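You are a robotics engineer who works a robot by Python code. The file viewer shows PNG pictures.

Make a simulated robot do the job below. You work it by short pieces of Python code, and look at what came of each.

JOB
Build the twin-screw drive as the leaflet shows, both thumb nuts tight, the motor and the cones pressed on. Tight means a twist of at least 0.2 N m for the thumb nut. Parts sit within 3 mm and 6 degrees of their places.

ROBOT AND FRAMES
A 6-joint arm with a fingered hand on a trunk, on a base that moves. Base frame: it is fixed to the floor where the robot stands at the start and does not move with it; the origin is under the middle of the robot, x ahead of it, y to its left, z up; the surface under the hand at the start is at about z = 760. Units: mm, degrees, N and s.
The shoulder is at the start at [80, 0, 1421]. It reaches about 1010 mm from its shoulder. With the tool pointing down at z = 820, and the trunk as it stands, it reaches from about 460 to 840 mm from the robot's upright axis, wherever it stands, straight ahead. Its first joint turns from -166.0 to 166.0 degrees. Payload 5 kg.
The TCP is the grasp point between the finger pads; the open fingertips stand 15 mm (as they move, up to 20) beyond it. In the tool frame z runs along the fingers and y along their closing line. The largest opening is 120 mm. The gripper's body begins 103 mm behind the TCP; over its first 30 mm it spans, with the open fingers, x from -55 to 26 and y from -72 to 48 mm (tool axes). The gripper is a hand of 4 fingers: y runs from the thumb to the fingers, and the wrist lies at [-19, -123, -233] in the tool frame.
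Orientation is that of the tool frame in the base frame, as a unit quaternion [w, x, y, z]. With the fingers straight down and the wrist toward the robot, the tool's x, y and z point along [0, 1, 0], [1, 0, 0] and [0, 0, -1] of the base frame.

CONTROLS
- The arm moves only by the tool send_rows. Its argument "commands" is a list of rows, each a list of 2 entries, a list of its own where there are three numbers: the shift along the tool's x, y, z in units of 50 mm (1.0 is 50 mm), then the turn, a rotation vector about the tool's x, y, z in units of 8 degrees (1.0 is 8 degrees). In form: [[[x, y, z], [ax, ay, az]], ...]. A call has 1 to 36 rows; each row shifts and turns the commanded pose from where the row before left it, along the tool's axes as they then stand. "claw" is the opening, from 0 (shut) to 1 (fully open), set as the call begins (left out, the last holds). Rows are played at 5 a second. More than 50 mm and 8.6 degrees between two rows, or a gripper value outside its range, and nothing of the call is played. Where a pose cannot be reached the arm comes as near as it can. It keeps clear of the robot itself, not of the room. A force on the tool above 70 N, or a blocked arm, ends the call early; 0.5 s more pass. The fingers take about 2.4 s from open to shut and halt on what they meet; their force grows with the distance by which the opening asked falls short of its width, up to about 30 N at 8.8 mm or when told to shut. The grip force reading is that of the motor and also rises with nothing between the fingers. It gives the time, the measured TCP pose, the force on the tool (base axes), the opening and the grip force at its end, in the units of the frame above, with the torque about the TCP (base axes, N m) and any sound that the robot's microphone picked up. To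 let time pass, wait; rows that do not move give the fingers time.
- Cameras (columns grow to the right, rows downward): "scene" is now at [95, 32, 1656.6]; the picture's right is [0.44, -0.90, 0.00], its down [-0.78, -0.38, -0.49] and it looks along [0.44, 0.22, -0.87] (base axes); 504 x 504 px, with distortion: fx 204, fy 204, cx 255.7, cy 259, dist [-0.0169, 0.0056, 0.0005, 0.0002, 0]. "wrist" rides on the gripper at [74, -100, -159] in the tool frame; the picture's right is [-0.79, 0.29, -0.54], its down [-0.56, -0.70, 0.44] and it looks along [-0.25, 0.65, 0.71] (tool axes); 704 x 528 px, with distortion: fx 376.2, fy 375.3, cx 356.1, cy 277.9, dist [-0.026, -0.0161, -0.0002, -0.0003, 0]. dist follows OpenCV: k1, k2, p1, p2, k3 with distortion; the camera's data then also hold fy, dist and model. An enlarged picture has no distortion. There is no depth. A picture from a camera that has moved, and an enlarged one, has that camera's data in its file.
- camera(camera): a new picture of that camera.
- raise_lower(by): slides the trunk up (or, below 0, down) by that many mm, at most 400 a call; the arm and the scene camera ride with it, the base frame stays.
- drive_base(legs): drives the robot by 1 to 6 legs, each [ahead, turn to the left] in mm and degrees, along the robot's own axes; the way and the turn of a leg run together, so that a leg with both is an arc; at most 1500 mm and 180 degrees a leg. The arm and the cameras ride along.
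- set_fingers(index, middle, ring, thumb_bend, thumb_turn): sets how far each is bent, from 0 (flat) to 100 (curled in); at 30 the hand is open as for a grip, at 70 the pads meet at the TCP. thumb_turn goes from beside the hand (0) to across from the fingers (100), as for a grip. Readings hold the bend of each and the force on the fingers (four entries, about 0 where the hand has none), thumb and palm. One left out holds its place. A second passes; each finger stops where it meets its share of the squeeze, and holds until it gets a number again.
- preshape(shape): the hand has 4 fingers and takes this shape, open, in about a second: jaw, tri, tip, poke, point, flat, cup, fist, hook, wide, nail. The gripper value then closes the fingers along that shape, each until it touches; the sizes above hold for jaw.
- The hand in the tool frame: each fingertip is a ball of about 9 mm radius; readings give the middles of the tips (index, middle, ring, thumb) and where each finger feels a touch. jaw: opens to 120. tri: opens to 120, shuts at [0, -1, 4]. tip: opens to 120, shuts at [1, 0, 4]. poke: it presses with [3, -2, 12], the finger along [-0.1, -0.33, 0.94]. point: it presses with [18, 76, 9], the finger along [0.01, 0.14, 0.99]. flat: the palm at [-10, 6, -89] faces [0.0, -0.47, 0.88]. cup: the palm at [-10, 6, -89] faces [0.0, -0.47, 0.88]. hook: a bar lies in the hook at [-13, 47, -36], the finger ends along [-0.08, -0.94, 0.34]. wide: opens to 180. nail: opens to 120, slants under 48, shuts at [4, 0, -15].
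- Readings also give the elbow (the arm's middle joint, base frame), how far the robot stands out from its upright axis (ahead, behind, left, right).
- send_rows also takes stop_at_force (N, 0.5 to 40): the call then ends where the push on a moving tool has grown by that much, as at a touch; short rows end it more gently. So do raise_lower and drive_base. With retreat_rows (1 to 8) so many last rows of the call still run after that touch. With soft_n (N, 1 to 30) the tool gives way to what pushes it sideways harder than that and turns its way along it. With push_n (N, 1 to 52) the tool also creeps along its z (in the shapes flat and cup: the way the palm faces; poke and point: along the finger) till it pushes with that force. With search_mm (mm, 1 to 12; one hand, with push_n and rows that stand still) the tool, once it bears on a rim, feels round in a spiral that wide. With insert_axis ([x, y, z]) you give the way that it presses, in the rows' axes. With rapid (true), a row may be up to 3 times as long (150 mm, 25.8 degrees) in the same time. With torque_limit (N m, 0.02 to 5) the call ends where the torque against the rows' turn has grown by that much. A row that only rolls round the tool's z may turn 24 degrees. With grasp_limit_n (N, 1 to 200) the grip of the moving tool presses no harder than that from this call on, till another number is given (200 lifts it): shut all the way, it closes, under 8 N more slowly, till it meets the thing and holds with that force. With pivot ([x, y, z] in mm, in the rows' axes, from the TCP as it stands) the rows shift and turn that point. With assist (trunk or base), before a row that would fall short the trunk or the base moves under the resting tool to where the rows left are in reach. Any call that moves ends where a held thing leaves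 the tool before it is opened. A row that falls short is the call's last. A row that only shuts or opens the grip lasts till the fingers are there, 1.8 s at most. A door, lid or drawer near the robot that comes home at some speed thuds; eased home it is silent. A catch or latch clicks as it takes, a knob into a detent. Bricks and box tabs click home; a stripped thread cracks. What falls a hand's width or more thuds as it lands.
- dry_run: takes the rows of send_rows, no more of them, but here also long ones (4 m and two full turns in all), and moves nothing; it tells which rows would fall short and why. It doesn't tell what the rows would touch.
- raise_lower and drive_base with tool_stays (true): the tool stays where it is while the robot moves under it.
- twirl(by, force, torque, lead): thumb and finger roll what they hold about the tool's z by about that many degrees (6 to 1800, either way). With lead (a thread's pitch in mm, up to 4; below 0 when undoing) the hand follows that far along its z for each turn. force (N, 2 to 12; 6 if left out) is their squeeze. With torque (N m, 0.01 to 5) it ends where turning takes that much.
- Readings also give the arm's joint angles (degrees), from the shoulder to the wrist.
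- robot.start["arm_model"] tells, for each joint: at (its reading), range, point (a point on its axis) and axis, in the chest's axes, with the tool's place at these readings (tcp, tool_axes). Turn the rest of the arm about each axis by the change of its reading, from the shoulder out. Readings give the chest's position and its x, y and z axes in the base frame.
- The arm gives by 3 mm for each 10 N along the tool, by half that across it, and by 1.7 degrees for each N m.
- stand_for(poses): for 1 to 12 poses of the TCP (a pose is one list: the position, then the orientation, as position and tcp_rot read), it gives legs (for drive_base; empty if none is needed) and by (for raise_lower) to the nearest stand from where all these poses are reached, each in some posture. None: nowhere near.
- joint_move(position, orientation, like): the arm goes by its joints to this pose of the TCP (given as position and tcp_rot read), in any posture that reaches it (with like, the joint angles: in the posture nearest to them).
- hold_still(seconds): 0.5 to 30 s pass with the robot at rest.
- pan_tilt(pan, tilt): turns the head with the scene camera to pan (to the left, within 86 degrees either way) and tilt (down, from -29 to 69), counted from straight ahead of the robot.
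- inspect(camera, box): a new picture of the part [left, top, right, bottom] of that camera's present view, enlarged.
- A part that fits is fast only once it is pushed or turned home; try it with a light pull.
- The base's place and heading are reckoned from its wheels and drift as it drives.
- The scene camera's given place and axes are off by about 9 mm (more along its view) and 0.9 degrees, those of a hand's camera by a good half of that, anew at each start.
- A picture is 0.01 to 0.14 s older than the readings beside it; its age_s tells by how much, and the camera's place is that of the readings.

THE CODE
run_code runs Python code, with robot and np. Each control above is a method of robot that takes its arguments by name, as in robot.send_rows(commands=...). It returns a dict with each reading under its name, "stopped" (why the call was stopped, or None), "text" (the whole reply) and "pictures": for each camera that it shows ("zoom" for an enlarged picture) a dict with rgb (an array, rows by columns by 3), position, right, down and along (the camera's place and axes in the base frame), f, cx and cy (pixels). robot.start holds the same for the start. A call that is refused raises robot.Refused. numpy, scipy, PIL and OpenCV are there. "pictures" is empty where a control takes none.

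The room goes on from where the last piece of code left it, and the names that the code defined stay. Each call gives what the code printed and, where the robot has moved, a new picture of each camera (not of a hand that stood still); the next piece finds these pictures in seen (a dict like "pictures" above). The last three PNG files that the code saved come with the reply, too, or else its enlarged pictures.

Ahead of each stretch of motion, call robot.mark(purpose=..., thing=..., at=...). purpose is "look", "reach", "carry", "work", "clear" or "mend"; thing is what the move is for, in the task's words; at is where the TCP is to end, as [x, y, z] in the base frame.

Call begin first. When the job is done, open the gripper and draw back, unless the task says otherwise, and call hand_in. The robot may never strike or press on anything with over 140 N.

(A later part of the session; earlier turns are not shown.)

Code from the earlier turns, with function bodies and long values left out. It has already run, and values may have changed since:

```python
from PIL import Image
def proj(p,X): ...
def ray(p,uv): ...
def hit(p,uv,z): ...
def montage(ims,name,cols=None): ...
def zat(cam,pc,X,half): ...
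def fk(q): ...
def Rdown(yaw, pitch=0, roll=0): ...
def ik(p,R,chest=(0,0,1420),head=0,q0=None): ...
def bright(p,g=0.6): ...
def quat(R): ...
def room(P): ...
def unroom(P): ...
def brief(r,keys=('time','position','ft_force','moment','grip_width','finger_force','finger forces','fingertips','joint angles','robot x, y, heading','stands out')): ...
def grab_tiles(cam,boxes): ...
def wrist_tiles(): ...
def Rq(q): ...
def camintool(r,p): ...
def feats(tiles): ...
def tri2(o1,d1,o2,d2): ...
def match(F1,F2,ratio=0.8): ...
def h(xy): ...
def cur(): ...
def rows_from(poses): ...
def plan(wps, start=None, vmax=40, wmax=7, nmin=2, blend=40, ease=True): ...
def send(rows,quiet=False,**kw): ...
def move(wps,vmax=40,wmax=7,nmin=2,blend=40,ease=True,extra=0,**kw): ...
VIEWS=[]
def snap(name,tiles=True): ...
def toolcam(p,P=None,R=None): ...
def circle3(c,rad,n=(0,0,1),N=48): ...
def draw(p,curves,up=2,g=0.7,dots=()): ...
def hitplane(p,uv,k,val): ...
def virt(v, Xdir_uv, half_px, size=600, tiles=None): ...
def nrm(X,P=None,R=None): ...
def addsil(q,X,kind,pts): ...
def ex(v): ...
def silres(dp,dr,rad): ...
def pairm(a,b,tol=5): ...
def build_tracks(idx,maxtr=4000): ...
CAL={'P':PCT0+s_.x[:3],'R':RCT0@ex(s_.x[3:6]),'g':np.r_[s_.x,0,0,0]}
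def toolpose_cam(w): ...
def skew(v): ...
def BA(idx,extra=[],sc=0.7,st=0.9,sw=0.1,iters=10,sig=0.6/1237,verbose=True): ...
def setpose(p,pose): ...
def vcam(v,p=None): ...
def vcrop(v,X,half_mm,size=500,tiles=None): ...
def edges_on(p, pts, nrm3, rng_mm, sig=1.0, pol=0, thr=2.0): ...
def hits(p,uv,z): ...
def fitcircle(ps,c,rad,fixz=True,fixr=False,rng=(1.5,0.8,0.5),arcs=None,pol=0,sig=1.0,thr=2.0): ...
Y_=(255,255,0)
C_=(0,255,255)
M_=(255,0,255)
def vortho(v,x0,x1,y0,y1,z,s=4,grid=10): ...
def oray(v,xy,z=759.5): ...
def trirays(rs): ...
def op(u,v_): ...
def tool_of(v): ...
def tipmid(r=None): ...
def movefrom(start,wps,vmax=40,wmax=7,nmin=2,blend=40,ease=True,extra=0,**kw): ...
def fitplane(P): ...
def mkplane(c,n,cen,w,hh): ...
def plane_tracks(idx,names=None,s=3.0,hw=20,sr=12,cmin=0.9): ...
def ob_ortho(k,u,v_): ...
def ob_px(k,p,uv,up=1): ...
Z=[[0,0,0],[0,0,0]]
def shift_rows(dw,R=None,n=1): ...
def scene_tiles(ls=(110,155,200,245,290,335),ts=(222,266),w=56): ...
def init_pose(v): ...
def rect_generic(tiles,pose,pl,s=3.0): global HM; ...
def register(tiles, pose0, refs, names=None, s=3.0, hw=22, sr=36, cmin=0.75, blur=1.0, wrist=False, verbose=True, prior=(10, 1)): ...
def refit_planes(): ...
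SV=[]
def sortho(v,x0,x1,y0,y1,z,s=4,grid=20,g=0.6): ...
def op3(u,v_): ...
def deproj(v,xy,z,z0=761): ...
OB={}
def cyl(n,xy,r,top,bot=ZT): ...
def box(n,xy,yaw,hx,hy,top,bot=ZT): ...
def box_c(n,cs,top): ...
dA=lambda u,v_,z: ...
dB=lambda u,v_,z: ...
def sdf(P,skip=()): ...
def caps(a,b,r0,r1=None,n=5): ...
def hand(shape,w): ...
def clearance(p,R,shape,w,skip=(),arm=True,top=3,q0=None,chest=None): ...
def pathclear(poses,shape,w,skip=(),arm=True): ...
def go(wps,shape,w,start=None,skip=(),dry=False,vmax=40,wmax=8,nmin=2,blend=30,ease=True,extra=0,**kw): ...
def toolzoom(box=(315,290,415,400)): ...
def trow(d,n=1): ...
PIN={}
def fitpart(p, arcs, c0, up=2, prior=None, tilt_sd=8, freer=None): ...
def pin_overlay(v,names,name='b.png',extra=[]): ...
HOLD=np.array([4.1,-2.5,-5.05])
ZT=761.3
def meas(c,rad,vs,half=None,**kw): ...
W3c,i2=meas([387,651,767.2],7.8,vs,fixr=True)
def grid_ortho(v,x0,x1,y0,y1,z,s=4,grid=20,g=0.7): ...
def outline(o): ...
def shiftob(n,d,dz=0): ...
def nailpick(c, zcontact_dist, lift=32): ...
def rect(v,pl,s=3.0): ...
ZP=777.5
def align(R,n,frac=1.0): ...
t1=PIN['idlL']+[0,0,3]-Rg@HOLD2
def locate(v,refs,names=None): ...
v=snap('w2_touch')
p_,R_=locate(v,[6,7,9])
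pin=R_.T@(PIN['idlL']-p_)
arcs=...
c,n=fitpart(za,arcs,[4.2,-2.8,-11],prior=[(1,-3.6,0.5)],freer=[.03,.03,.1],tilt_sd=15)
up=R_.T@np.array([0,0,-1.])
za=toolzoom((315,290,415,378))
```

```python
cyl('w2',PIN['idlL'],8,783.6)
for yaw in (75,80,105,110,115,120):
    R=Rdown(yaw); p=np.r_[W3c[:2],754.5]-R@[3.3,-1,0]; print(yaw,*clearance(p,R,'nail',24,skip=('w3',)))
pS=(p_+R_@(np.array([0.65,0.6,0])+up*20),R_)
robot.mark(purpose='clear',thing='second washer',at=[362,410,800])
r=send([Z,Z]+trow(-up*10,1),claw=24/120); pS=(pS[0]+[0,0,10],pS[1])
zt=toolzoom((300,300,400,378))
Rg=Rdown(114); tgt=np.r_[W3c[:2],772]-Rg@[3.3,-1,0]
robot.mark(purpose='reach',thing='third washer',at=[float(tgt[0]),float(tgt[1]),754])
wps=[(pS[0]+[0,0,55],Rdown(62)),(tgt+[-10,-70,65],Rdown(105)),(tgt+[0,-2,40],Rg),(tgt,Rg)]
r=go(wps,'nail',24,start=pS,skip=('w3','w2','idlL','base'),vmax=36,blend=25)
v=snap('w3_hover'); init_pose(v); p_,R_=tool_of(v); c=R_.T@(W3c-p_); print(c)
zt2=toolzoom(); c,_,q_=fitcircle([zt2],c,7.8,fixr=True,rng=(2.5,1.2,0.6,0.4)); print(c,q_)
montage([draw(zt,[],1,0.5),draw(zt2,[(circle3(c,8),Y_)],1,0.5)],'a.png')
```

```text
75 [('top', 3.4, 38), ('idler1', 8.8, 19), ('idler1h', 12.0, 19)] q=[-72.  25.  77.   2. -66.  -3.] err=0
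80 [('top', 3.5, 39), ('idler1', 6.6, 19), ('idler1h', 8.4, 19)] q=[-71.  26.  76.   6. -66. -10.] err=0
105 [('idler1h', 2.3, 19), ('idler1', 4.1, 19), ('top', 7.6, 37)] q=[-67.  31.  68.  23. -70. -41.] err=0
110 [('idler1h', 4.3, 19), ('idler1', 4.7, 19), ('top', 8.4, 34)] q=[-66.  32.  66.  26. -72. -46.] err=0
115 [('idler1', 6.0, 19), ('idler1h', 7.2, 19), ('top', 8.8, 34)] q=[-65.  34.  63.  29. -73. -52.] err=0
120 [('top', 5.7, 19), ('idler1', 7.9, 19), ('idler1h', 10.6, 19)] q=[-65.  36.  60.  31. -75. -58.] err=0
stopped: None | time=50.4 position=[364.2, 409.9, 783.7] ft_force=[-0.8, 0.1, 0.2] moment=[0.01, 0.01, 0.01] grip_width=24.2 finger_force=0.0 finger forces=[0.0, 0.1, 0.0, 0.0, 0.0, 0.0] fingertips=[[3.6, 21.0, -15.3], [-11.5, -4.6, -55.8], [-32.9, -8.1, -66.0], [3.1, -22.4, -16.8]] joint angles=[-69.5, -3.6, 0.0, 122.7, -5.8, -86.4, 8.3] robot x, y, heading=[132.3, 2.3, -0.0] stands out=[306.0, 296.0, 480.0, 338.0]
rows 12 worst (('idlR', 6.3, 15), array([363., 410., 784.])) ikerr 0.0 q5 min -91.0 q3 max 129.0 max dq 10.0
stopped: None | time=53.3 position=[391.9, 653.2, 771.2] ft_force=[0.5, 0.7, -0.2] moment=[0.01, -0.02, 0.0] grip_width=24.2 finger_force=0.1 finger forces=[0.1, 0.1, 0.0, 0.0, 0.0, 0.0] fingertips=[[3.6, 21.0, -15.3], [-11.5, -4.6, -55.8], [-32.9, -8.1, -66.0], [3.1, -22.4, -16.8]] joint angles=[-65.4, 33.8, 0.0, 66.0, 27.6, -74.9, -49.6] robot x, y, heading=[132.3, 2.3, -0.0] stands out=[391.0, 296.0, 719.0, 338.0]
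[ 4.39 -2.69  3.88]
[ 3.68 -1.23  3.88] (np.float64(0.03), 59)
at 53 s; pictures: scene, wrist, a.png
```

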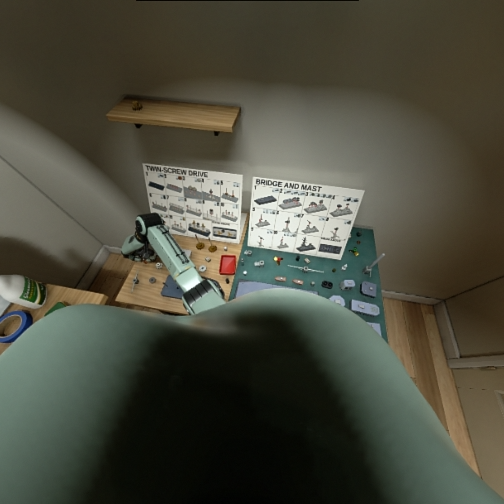

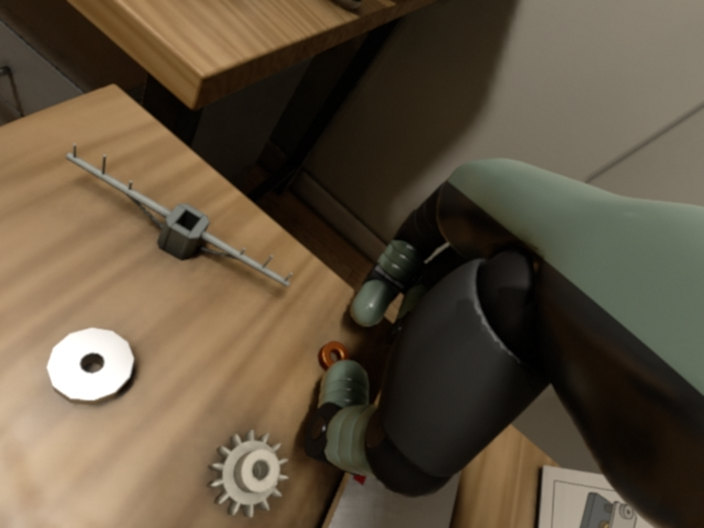

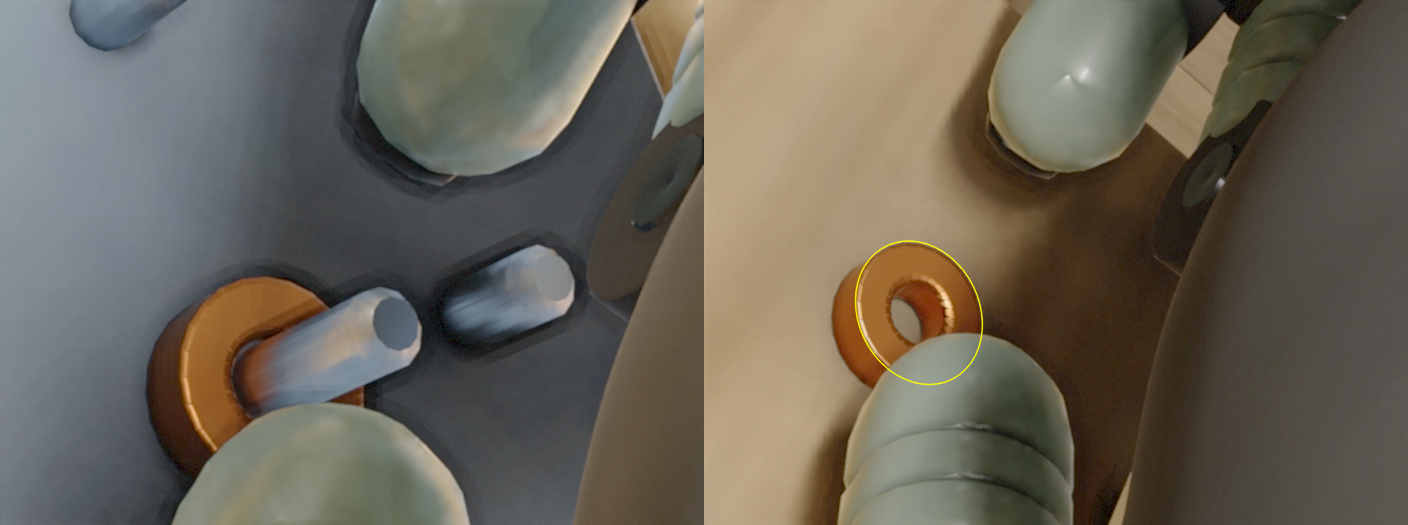

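```python
r=nailpick(c,c[2]+6+6.3)
robot.mark(purpose='carry',thing='third washer to the left outer pin',at=[353,438,773])
r=send(trow([0,0,-32],4))
if r['finger forces'][0]>2.5 and r['grip_width']>6.5:
    del OB['w3']
    Rg=Rdown(48); tgt=PIN['pinL']+[0,0,12]-Rg@HOLD; p0,R0=cur()
    r=go([(p0+[-3,-10,45],Rdown(108)),(tgt+[8,60,50],Rdown(62)),(tgt+[0,3,35],Rdown(50)),(tgt,Rg)],'nail',12,vmax=36,blend=25)
    v=snap('w3_over'); p_,R_=locate(v,[6,7,9]); pin=R_.T@(PIN['pinL']-p_); print(p_,'pin in tool',pin)
    pin_overlay(v,PIN)
za=toolzoom((325,318,385,378)); Image.fromarray(draw(za,[],2,0.6)).save('a.png')
```

```text
stopped: None | time=54.7 position=[392.1, 651.6, 754.3] ft_force=[0.7, -0.6, 1.1] moment=[-0.01, -0.02, -0.01] grip_width=24.2 finger_force=0.0 finger forces=[0.0, 0.0, 0.0, 0.0, 0.0, 0.0] fingertips=[[3.6, 21.0, -15.3], [-11.5, -4.6, -55.8], [-32.9, -8.1, -66.0], [3.1, -22.4, -16.8]] joint angles=[-65.4, 33.5, 0.0, 63.8, 27.9, -72.7, -50.8] robot x, y, heading=[132.3, 2.3, -0.0] stands out=[391.0, 296.0, 718.0, 338.0]
stopped: None | time=55.7 position=[391.5, 652.8, 753.5] ft_force=[0.5, 0.3, 2.8] moment=[0.05, 0.04, 0.0] grip_width=24.3 finger_force=0.0 finger forces=[2.7, 0.1, 0.1, 0.0, 0.0, 0.1] fingertips=[[3.6, 21.0, -15.3], [-11.5, -4.6, -55.8], [-32.9, -8.1, -66.0], [3.1, -22.4, -16.8]] joint angles=[-65.4, 33.7, 0.0, 63.4, 28.0, -72.4, -51.0] robot x, y, heading=[132.3, 2.3, -0.0] stands out=[391.0, 296.0, 718.0, 338.0]
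stopped: None | time=57.7 position=[391.9, 652.9, 753.3] ft_force=[-0.4, 0.3, 3.1] moment=[0.02, 0.01, -0.01] grip_width=10.6 finger_force=5.1 finger forces=[5.2, 0.1, 0.1, 0.0, 3.8, 0.0] fingertips=[[4.8, 11.8, -14.6], [-10.7, -3.0, -66.9], [-33.5, -6.8, -75.0], [3.1, -17.1, -17.2]] joint angles=[-65.4, 33.7, 0.0, 63.2, 28.0, -72.3, -51.0] robot x, y, heading=[132.4, 2.3, -0.0] stands out=[391.0, 296.0, 712.0, 338.0]
stopped: None | time=59.0 position=[391.3, 651.9, 784.0] ft_force=[0.1, -0.1, 0.4] moment=[-0.01, 0.02, -0.03] grip_width=9.3 finger_force=5.1 finger forces=[3.3, 0.1, 0.0, 0.0, 3.4, 0.0] fingertips=[[4.8, 11.8, -14.6], [-10.7, -3.0, -66.9], [-32.8, -6.0, -75.3], [3.1, -17.1, -17.2]] joint angles=[-65.4, 33.9, 0.0, 68.1, 27.3, -76.8, -48.6] robot x, y, heading=[132.3, 2.3, -0.0] stands out=[390.0, 296.0, 711.0, 338.0]
rows 12 worst (('pinL', 16.2, 15), array([354., 439., 797.])) ikerr 0.0 q5 min -92.0 q3 max 124.0 max dq 9.0
stopped: None | time=61.8 position=[354.2, 438.8, 798.9] ft_force=[0.0, 1.0, -0.6] moment=[0.01, -0.03, -0.02] grip_width=9.5 finger_force=5.0 finger forces=[3.9, 0.0, 0.0, 0.0, 4.1, 0.0] fingertips=[[4.8, 11.8, -14.6], [-10.7, -3.0, -66.9], [-32.8, -6.0, -75.3], [3.1, -17.1, -17.2]] joint angles=[-77.0, -1.2, 0.0, 121.6, -17.0, -87.4, 24.4] robot x, y, heading=[132.3, 2.3, -0.0] stands out=[296.0, 296.0, 495.0, 338.0]
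reg n 84 inl 82 med 0.02 [ 0.63 -0.81 -0.54  0.03  0.02 -0.05]
[353.7  438.34 798.58] pin in tool [ 4.52 -2.32  8.57]
at 62 s; pictures: scene, wrist, b.png, a.png
```

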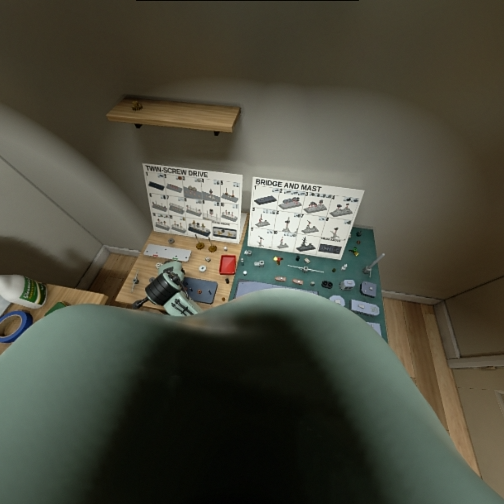

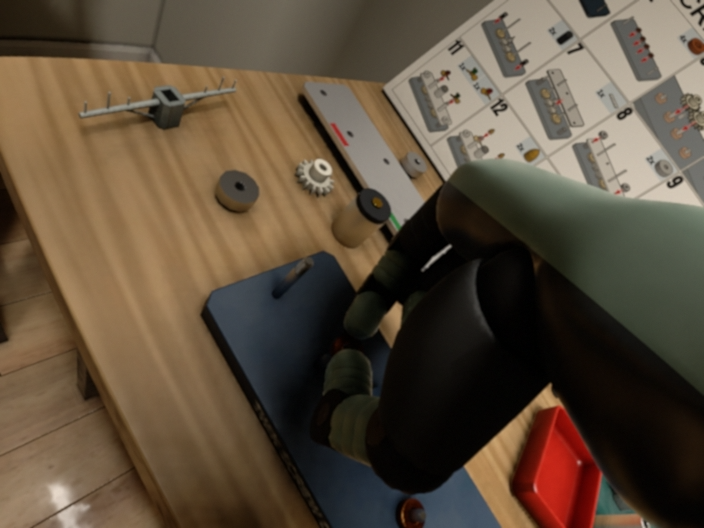

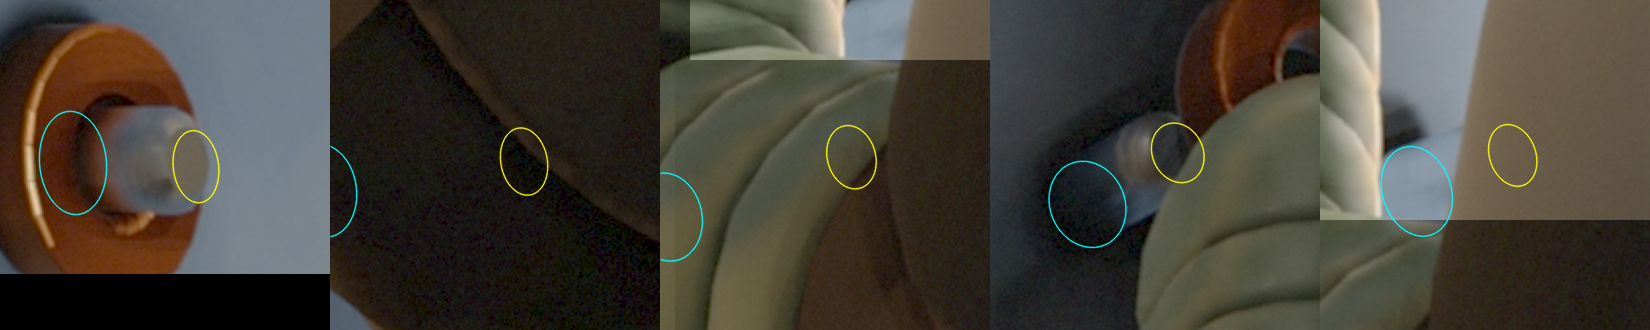

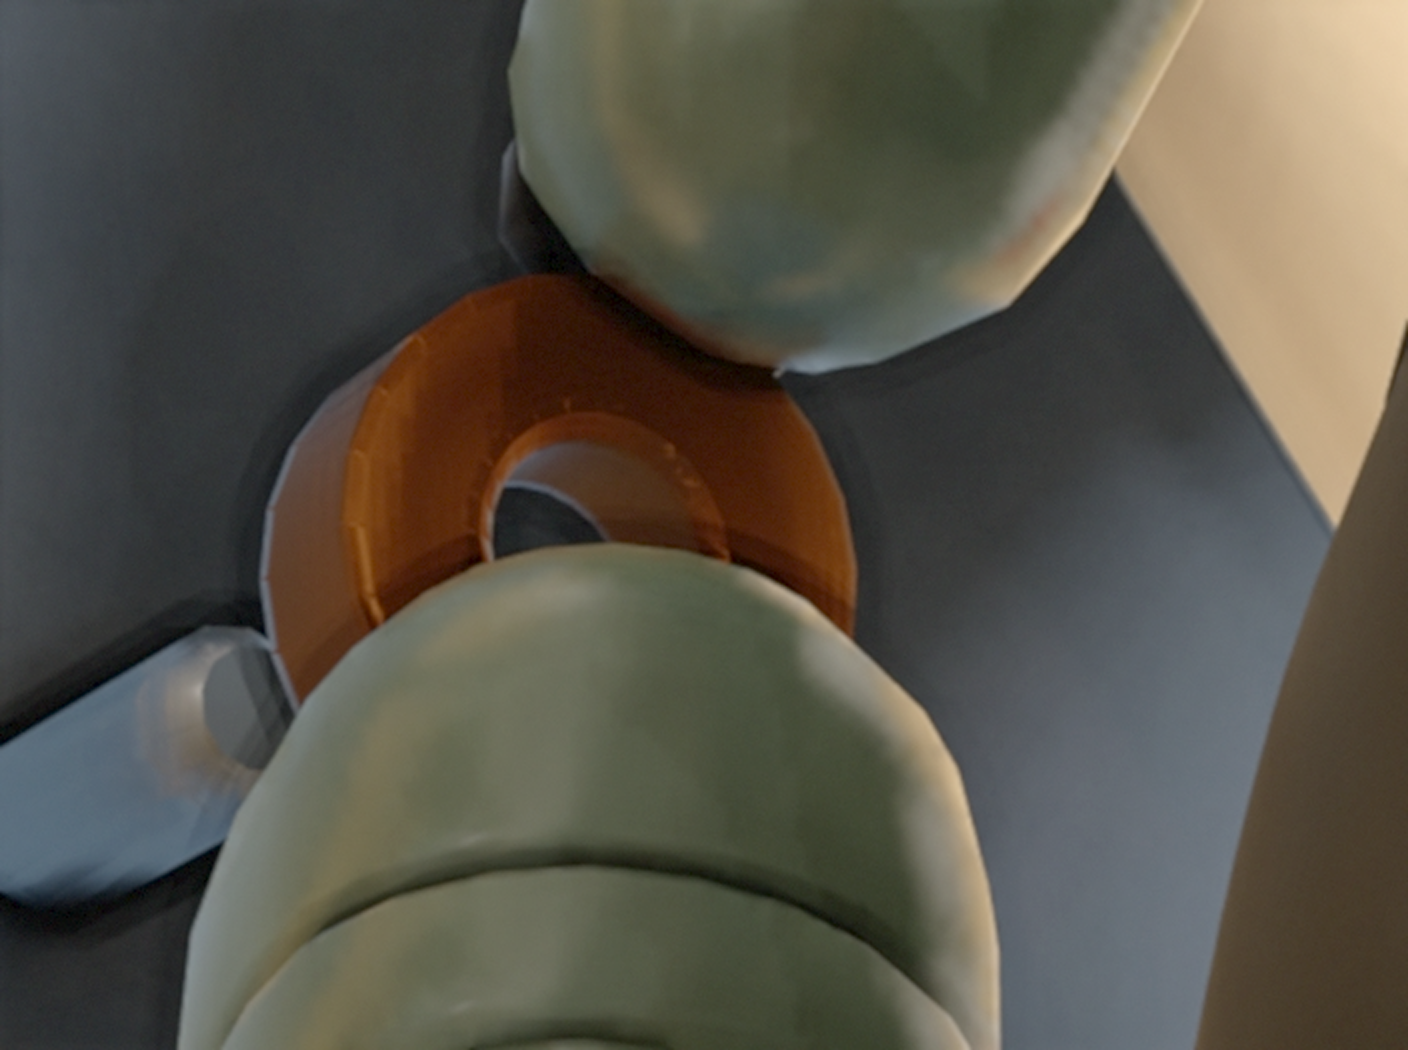

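```python
arcs=[([(790,395),(818,438),(845,498),(858,570),(853,630),(467,294),(412,335),(372,390),(350,450),(343,525),(352,590),(372,628),(535,274)],8,0.4),
      ([(332,393),(297,437),(270,505),(261,580),(272,650),(298,708)],8,5.6),
      ([(510,482),(550,489),(585,513),(608,541)],3.3,5.3)]
c,n=fitpart(za,arcs,[4.2,-2.8,-11],prior=[(2,-11.1,0.4)],freer=[.03,.03,.1]); print(c,n,'bottom',c+6*n)
pv=hitplane(za,(np.array([258,708])+.5)/2-.5,2,pin[2]); print('pin seen',pv,pin)
hold=c+4.5*n; d=(pin+pv)/2-hold; up=R_.T@np.array([0,0,-1.]); print(d,up)
dz=(p_+R_@(c+6*n))[2]-ZP-0.6; lat=d-up*(d@up); print(dz,lat)
r=send(trow(lat+up*8,2)+trow(up*(dz-8),5),stop_at_force=3.5)
pS=(p_+R_@(lat+up*dz),R_)
za=toolzoom((315,290,415,378)); Image.fromarray(draw(za,[],1.5,0.5)).save('a.png')
```

```text
fit [  4.42  -3.38 -11.48  -4.08   3.61  -0.     0.03   0.02] sd [0.14 0.22 0.34 0.62 0.69] rms 0.73
[  4.42  -3.38 -11.48] [-0.07  0.06  1.  ] bottom [ 3.99 -3.   -5.51]
pin seen [ 4.84 -2.22  8.57] [ 4.52 -2.32  8.57]
[ 0.58  0.83 15.58] [0.01 0.   1.  ]
25.968456668350903 [ 0.48  0.81 -0.  ]
stopped: None | time=63.5 position=[354.2, 439.5, 771.7] ft_force=[-0.2, -0.6, 2.5] moment=[-0.02, 0.02, 0.0] grip_width=8.7 finger_force=5.3 finger forces=[3.7, 0.1, 0.1, 0.0, 5.6, 0.0] fingertips=[[4.8, 11.6, -15.4], [-10.7, -3.0, -66.9], [-32.8, -6.0, -75.3], [2.9, -16.7, -16.4]] joint angles=[-76.9, -2.3, 0.0, 118.3, -17.1, -83.1, 25.6] robot x, y, heading=[132.3, 2.3, -0.0] stands out=[296.0, 296.0, 496.0, 338.0]
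at 64 s; pictures: scene, wrist, a.png
```

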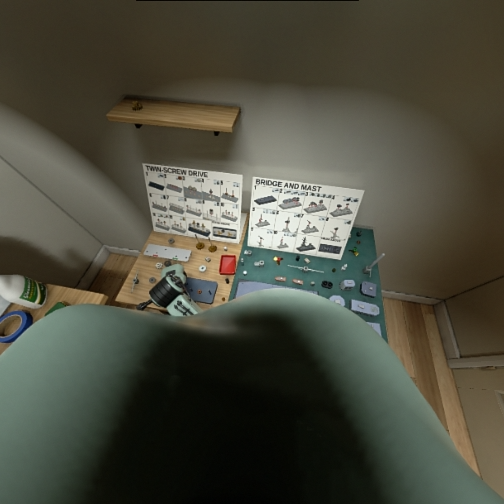

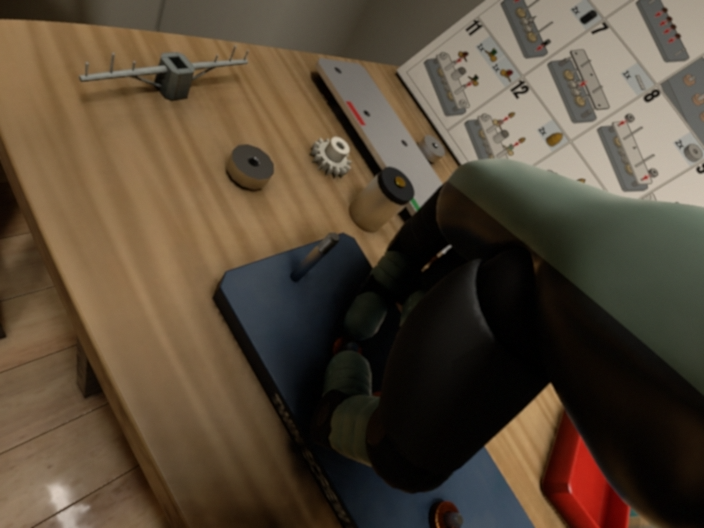

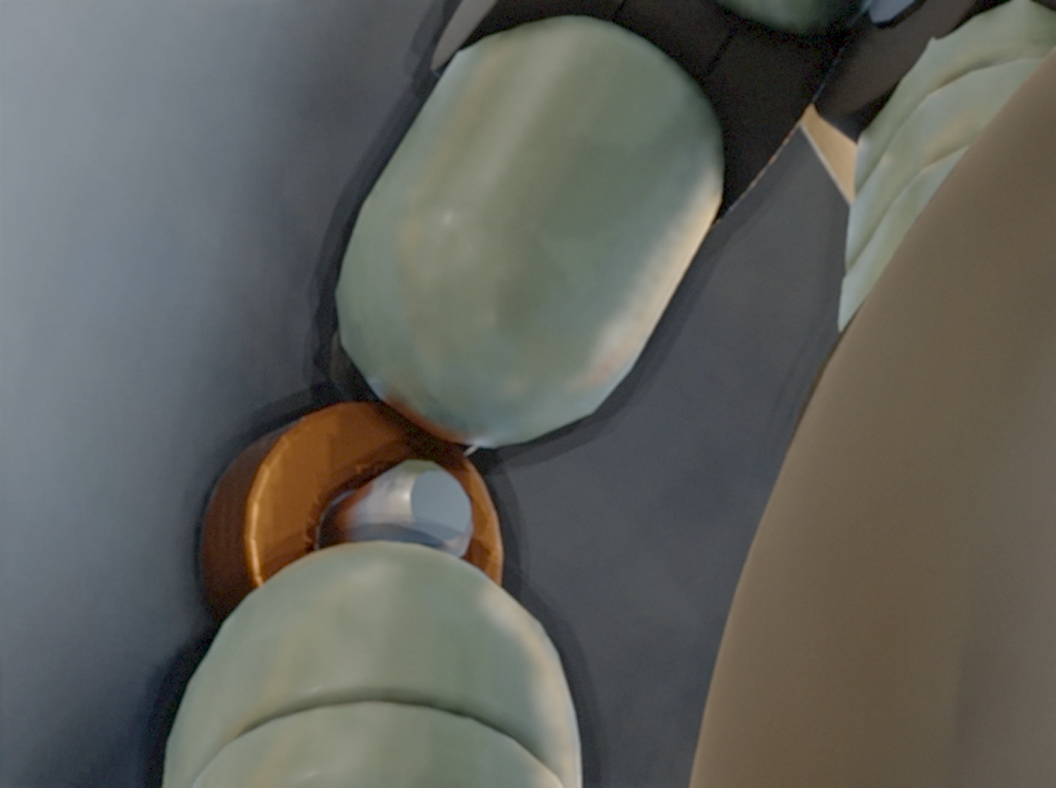

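```python
cyl('w3',PIN['pinL'],8,783.6)
ims=[]
for vv in (SV[0],SV[1],SV[3]):
    q=vcrop(vv,[880,-170,780],140,800); ims.append(draw(q,[(outline(o),Y_) for n_,o in OB.items() if np.linalg.norm(o[1]-[880,-170])<200],1,0.6))
montage(ims,'a.png',2)
W4c,_=meas([909,-167,767.3],7.8,[SV[0],SV[1],SV[3]],fixr=True)
for yaw in range(-70,71,10):
    R=Rdown(yaw); p=np.r_[W4c[:2],754.5]-R@[3.3,-1,0]; print(yaw,*clearance(p,R,'nail',24,skip=('w4',),top=4))
```

```text
[ 910.1  -167.02  767.3 ] 7.8 (np.float64(0.18), 127)
-70 [('leaf0', -29.8, 95), ('idler2', 8.3, 18), ('idler2h', 13.1, 19), ('wall', 17.2, 78)] q=[  6.  42.  49. -34. -75.  69.] err=0
-60 [('leaf0', -14.1, 77), ('propGb', 13.8, 17), ('idler2', 14.0, 17), ('idler2h', 21.6, 18)] q=[  7.  38.  55. -30. -72.  57.] err=0
-50 [('leaf0', -9.4, 81), ('propGb', 7.8, 18), ('pinion', 19.2, 0), ('idler2', 19.9, 17)] q=[  8.  36.  60. -25. -68.  45.] err=0
-40 [('leaf0', -10.3, 80), ('propGb', 2.3, 18), ('propG', 13.3, 19), ('pinion', 15.0, 1)] q=[ 10.  34.  63. -19. -65.  33.] err=0
-30 [('leaf0', -18.7, 78), ('propGb', -1.1, 17), ('propG', 5.0, 19), ('pinion', 9.7, 5)] q=[ 12.  33.  64. -12. -62.  20.] err=0
-20 [('leaf0', -9.4, 78), ('propGb', -3.3, 17), ('propG', -2.2, 19), ('pinion', 3.1, 5)] q=[ 14.  33.  65.  -4. -61.   6.] err=0
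-10 [('propG', -6.0, 19), ('propGb', -3.9, 17), ('pinion', -3.3, 5), ('pinionh', 1.1, 7)] q=[ 16.  34.  63.   4. -60.  -7.] err=0
0 [('pinion', -7.8, 5), ('pinionh', -6.7, 7), ('propG', -3.8, 19), ('propGb', -3.6, 17)] q=[ 18.  35.  61.  12. -61. -21.] err=0
10 [('pinionh', -14.2, 7), ('pinion', -9.0, 3), ('propGb', -1.9, 17), ('mast', 1.8, 93)] q=[ 20.  38.  56.  20. -62. -34.] err=0
20 [('pinionh', -9.6, 7), ('pinion', -9.0, 3), ('propGb', 1.1, 18), ('mast', 6.4, 93)] q=[ 21.  41.  50.  26. -64. -47.] err=0
30 [('pinion', -6.8, 5), ('pinionh', -5.4, 41), ('propGb', 6.1, 18), ('idler2', 15.8, 5)] q=[ 22.  45.  42.  31. -66. -60.] err=0
40 [('pinionh', -6.9, 39), ('pinion', -0.8, 5), ('idler2', 9.6, 5), ('propGb', 12.2, 17)] q=[ 23.  53.  27.  36. -66. -74.] err=0
50 [('pinionh', -5.4, 39), ('idler2', 4.3, 5), ('pinion', 5.8, 5), ('idler2h', 7.9, 7)] q=[ 23.  60.  12.  39. -64. -88.] err=8
60 [('pinionh', -9.4, 54), ('idler2', 0.5, 5), ('idler2h', 0.8, 7), ('pinion', 7.0, 39)] q=[ 23.  60.  12.  39. -67. -96.] err=20
70 [('pinionh', -9.5, 54), ('idler2h', -3.6, 7), ('idler2', -1.1, 5), ('pinion', 8.7, 38)] q=[  23.   61.   12.   38.  -71. -104.] err=32
at 64 s; pictures: a.png
```

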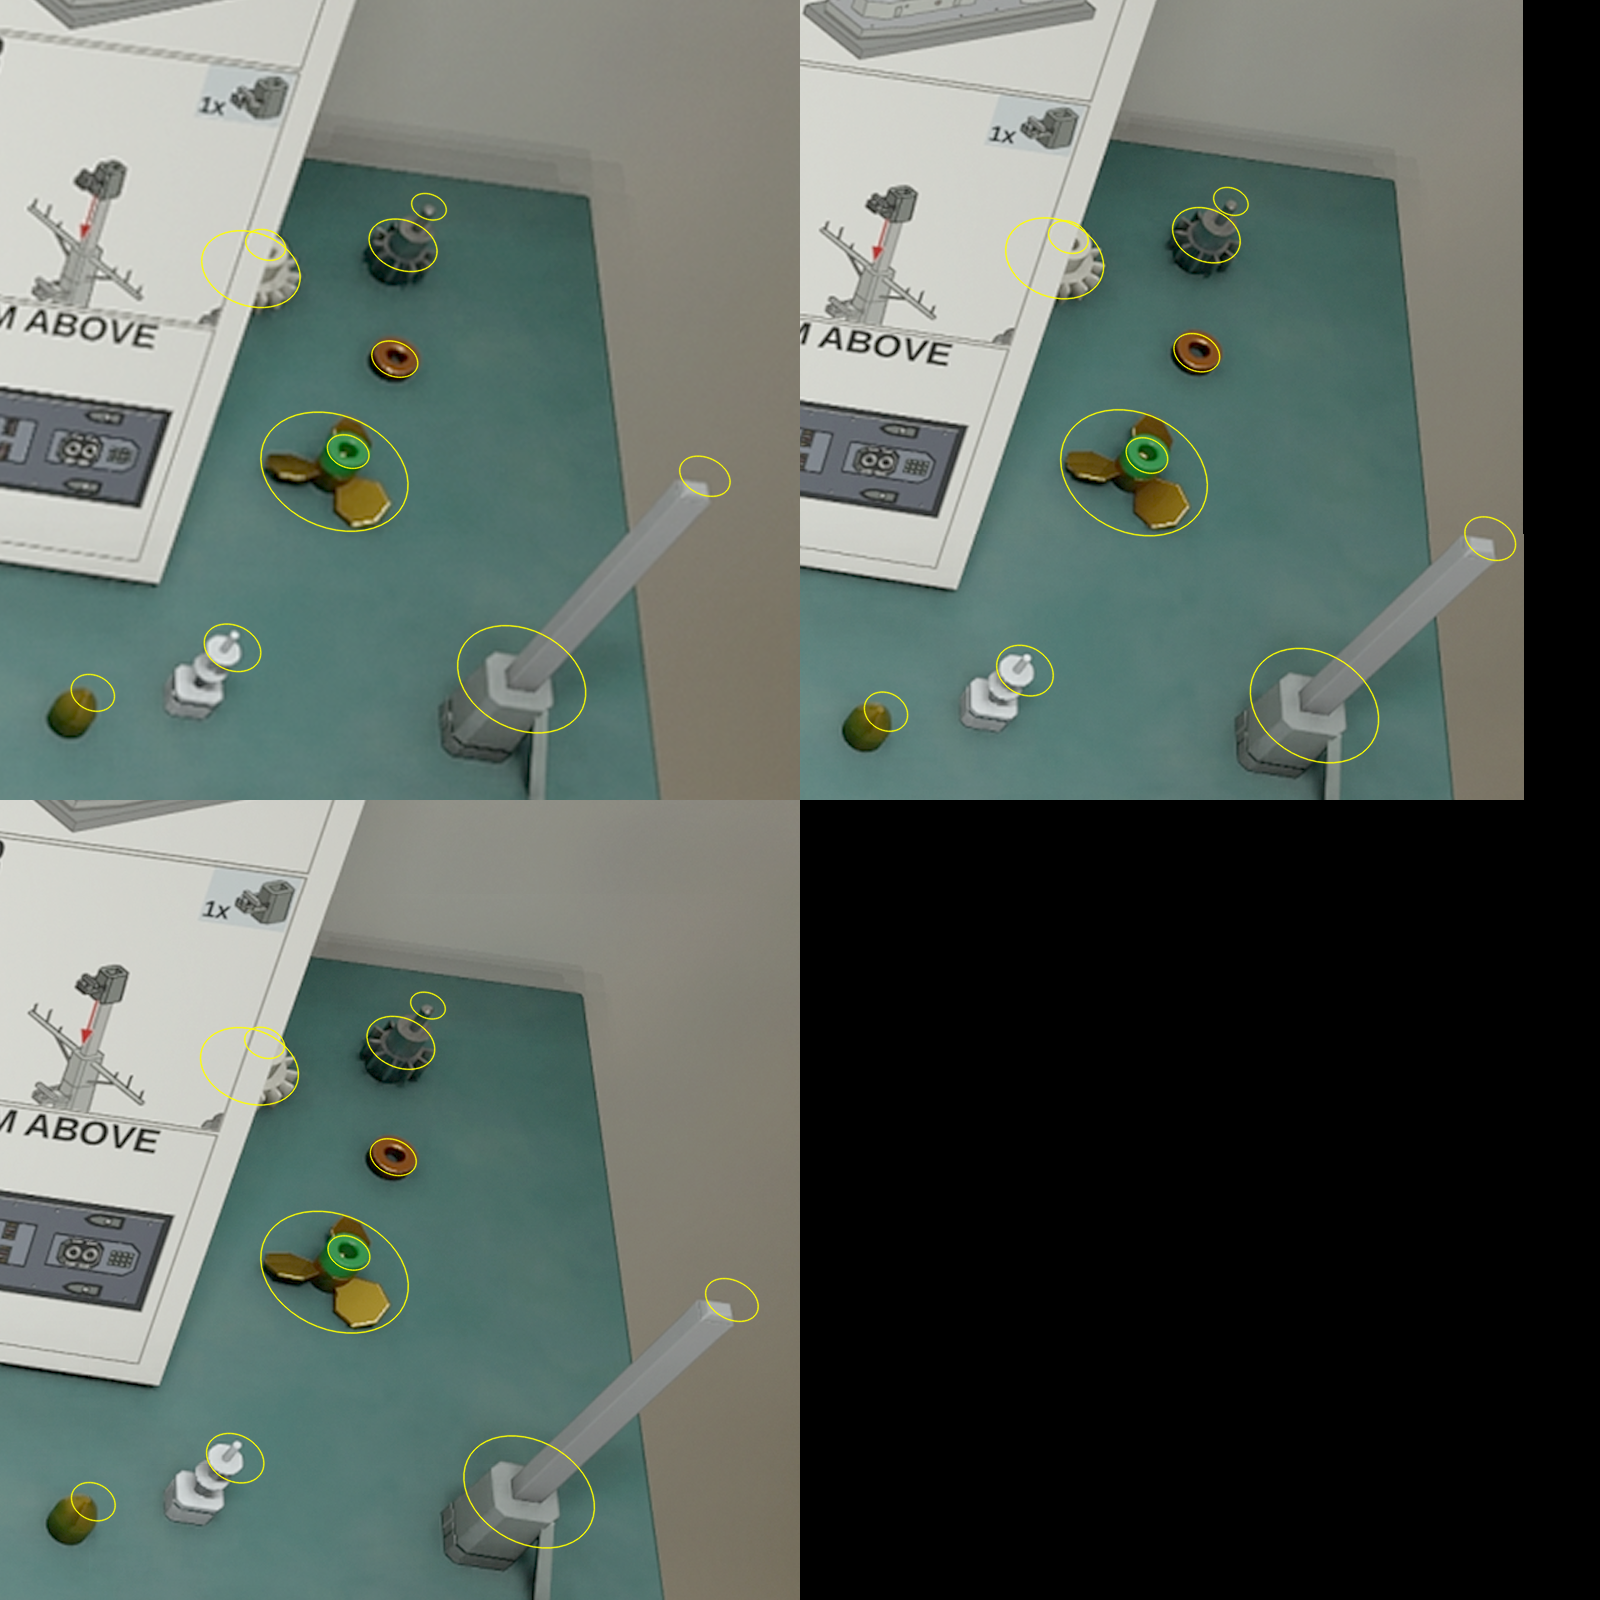

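```python
def overlay_hand(sv,p,R,shape,w,q=None,half=170,size=900):
    cen=p+R@[0,-40,-110]; qq=vcrop(sv,cen,half,size); S=hand(shape,w); P=S[:,:3]@R.T+p
    return draw(qq,[(circle3(X,rr,X-qq['position'],24),Y_) for X,rr in zip(P,S[:,3])],1,0.6)
Tn=scene_tiles(ls=(110,155,200),ts=(222,266)); SN={'tiles':Tn,'w':Tn[0],'pose':SV[3]['pose']}
montage([overlay_hand(SV[3],*tool_of(VIEWS[4]),'nail',23),overlay_hand(SN,*pS,'nail',12)],'a.png')
print(pS[0])
```

```text
[353.88 439.26 772.61]
at 64 s; pictures: a.png
```

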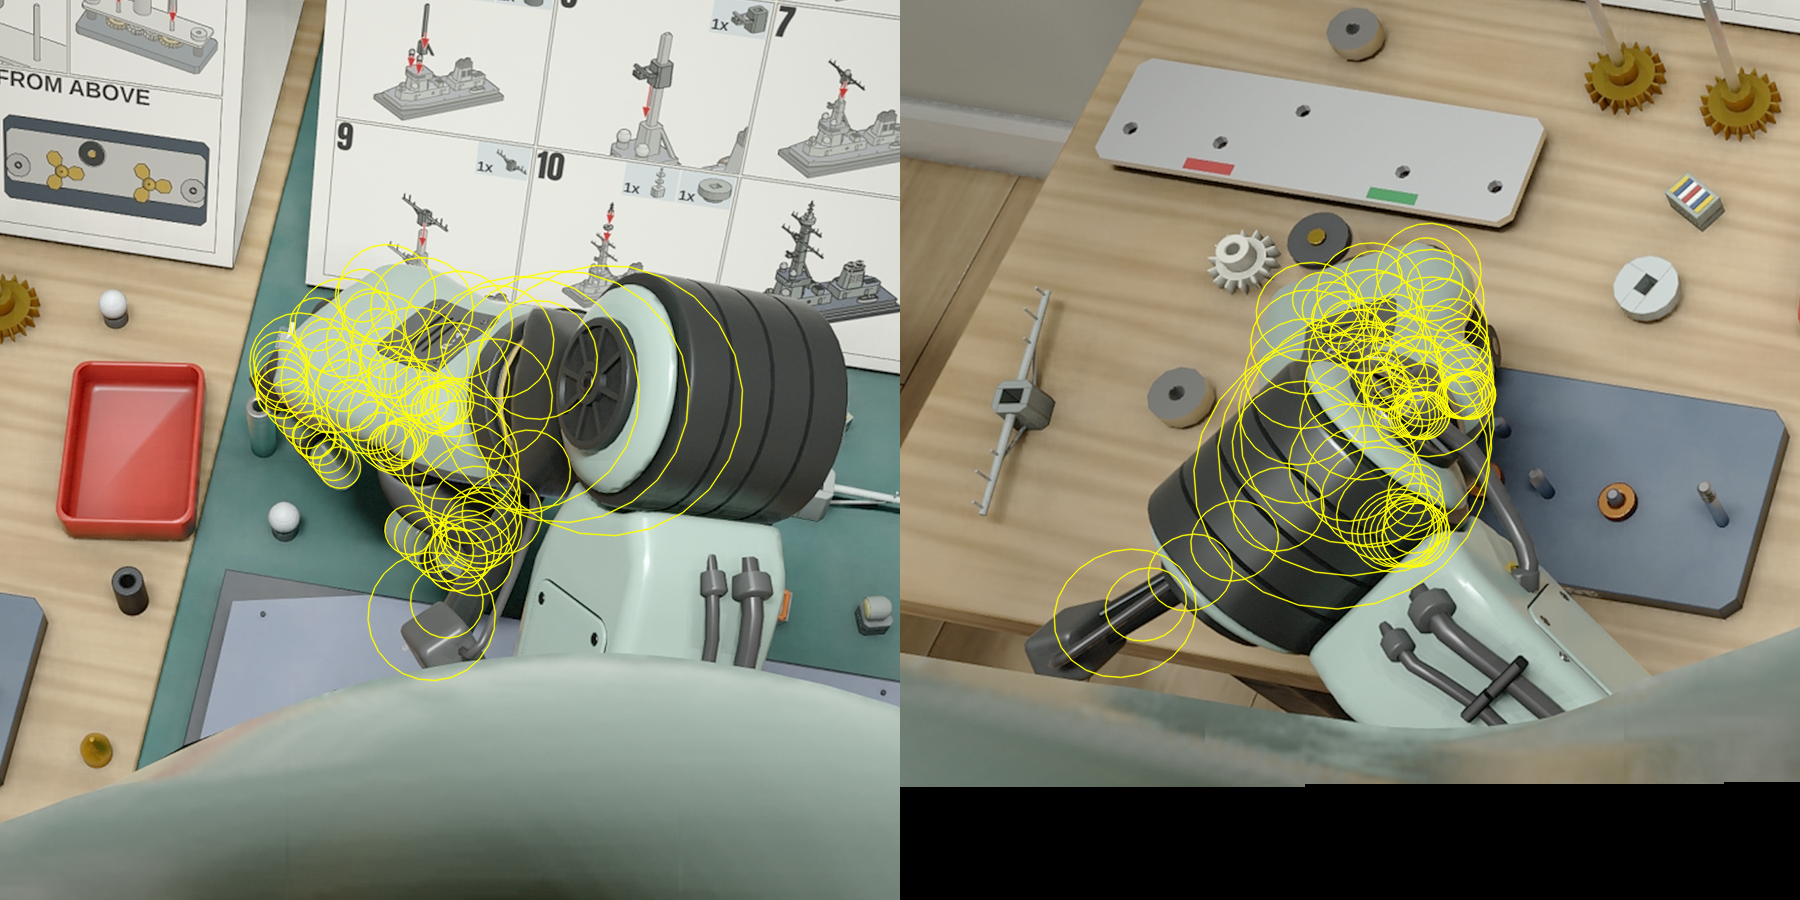

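```python
rs=[]
for sv,(p,R),uv in ((SV[3],tool_of(VIEWS[4]),(442,637)),(SN,pS,(163,650))):
    qq=vcrop(sv,p+R@[0,-40,-110],170,900); rs.append((R.T@(qq['position']-p),R.T@ray(qq,uv)))
CB,e=trirays(rs); print(CB,e)
hand0=hand
def hand(shape,w):
    S=hand0(shape,w)[:-5]
    return np.vstack([S,caps(CB,CB,17,n=1),caps(CB,(10,-80,-168),11,12,5)])
shiftob('mast',[0,0],-4); cyl('w4',W4c,8,767.3)
def scan(P,shape,w,off,skip,yaws,rolls=(0,),pitches=(0,),top=8,chest=None):
    out=[]
    for yaw in yaws:
        for ro in rolls:
            for pi in pitches:
                R=Rdown(yaw,pi,ro); p=np.array(P,float)-R@np.array(off,float); c,_=clearance(p,R,shape,w,skip,False)
                out.append((c[0][1],yaw,pi,ro,p,R))
    out.sort(key=lambda x:-x[0]); k=0
    for o in out[:top*4]:
        c,info=clearance(o[4],o[5],shape,w,skip,True,chest=chest)
        if 'err=0' in info and c[0][1]>o[0]-3:
            print('yaw,pitch,roll',o[1:4],c,info); k+=1
            if k>=top: break
print(Rdown(0,10,0)[:,2],Rdown(0,0,10)[:,2])
scan(np.r_[W4c[:2],ZT+9.3],'nail',24,[3.4,-1,-16],('w4',),range(-70,61,5),(-12,-8,-4,0,4,8,12),top=14)
```

```text
[  77.36 -112.56 -182.94] [1.37, 1.37]
[ 0.17  0.   -0.98] [ 0.    0.17 -0.98]
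yaw,pitch,roll (-40, 0, 12) [('propGb', 0.7, 18), ('leaf0', 4.3, 78), ('propG', 10.0, 21)] q=[ 14.  30.  68.  -8. -60.  31.] err=0
yaw,pitch,roll (-35, 0, 8) [('propGb', -0.4, 18), ('leaf0', 2.9, 78), ('propG', 7.0, 19)] q=[ 14.  31.  66.  -7. -61.  25.] err=0
yaw,pitch,roll (-35, 0, 12) [('propGb', -0.9, 18), ('propG', 5.9, 19), ('leaf0', 12.9, 78)] q=[ 15.  31.  67.  -3. -59.  24.] err=0
yaw,pitch,roll (50, 0, -12) [('pinionh', -1.2, 54), ('idler2', 3.4, 5), ('idler2h', 3.9, 8)] q=[ 22.  45.  43.  34. -68. -84.] err=0
yaw,pitch,roll (-30, 0, 4) [('propGb', -1.4, 17), ('leaf0', 2.3, 78), ('propG', 3.9, 19)] q=[ 14.  32.  65.  -8. -61.  19.] err=0
yaw,pitch,roll (-30, 0, 8) [('propGb', -1.8, 17), ('propG', 3.0, 19), ('pinion', 10.3, 2)] q=[ 15.  32.  66.  -3. -60.  18.] err=0
yaw,pitch,roll (55, 0, -12) [('pinionh', -2.0, 54), ('idler2h', 0.6, 8), ('idler2', 1.4, 5)] q=[ 23.  48.  37.  36. -69. -90.] err=0
yaw,pitch,roll (-30, 0, 12) [('propGb', -2.1, 17), ('propG', 2.0, 19), ('mast', 9.2, 94)] q=[ 16.  31.  67.   1. -59.  17.] err=0
yaw,pitch,roll (-25, 0, 0) [('propGb', -2.4, 17), ('propG', 1.1, 19), ('leaf0', 2.4, 78)] q=[ 13.  33.  65.  -8. -61.  13.] err=0
yaw,pitch,roll (-25, 0, 4) [('propGb', -2.6, 17), ('propG', 0.2, 19), ('pinion', 7.0, 5)] q=[ 15.  32.  65.  -3. -61.  12.] err=0
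yaw,pitch,roll (50, 0, -8) [('pinionh', -2.6, 39), ('idler2', 3.8, 5), ('idler2h', 5.4, 8)] q=[ 23.  49.  34.  36. -68. -84.] err=0
yaw,pitch,roll (-25, 0, 8) [('propGb', -2.9, 17), ('propG', -0.7, 19), ('pinion', 7.4, 5)] q=[ 16.  32.  65.   1. -60.  11.] err=0
yaw,pitch,roll (45, 0, -12) [('pinionh', -3.0, 39), ('pinion', 3.7, 5), ('idler2', 5.8, 5)] q=[ 22.  43.  47.  32. -67. -78.] err=0
yaw,pitch,roll (-25, 0, 12) [('propGb', -3.1, 17), ('propG', -1.5, 19), ('mast', 3.3, 94)] q=[ 18.  32.  65.   6. -59.  10.] err=0
at 64 s; pictures: none, as the robot has not moved
```

```python
hand1=hand
def hand(shape,w):
    S=hand0(shape,w)[:-5]
    if shape!='nail':
        u=np.clip(w/120,0,1); ti=np.array([.5,w/2+9,4]); dip=ti+[0.5,10-13*u,-17-1*u]; pip=np.array([4,33+28*u,-37]); S[:15]=np.vstack([caps(ti,dip,9),caps(dip,pip,9.5,11),caps(pip,(8,43,-80),11)])
    return np.vstack([S,caps(CB,CAL['P'],17,8,n=3),caps(CB,(10,-80,-168),11,12,5)])
print([ (k,x['name']) for k,x in enumerate(VIEWS)])
for k in (8,11):
    init_pose(VIEWS[k]); VIEWS[k]['pose']=register(VIEWS[k]['tiles'],VIEWS[k]['pose'],[6,7,9,12],names=('wood',),sr=14,wrist=True,cmin=0.8,prior=(1,0.15))
vs=[VIEWS[8],VIEWS[11],VIEWS[9],VIEWS[12]]
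qs=[vcrop(x,[399,579,772],26,500) for x in vs]
I1,rr,q_=fitcircle(qs,[399,579,781.5],7,fixz=False,rng=(2,1,.6,.4)); print(I1,rr,q_)
montage([draw(q,[(circle3(I1,rr),Y_),(circle3(np.r_[I1[:2],ZT+8],16),C_),(circle3(np.r_[I1[:2],ZT+8],7),C_),(circle3(np.r_[I1[:2],ZT],16),M_)],1,0.7) for q in qs],'a.png',2)
```

```text
[(0, 'v1'), (1, 'v2'), (2, 'w1_above'), (3, 'w1_low'), (4, 'w1_search'), (5, 'w1_low2'), (6, 'w1_over'), (7, 'w1_near'), (8, 'w2_hover'), (9, 'w2_over'), (10, 'w2_touch'), (11, 'w3_hover'), (12, 'w3_over')]
reg n 6 inl 6 med 0.07 [-1.2  -0.72  0.58 -0.   -0.1   0.04]
reg n 32 inl 28 med 0.11 [-0.33 -1.3  -0.23 -0.09 -0.08  0.04]
[399.35 581.93 779.44] 7.517303203035026 (np.float64(0.11), 268)
at 64 s; pictures: a.png
```

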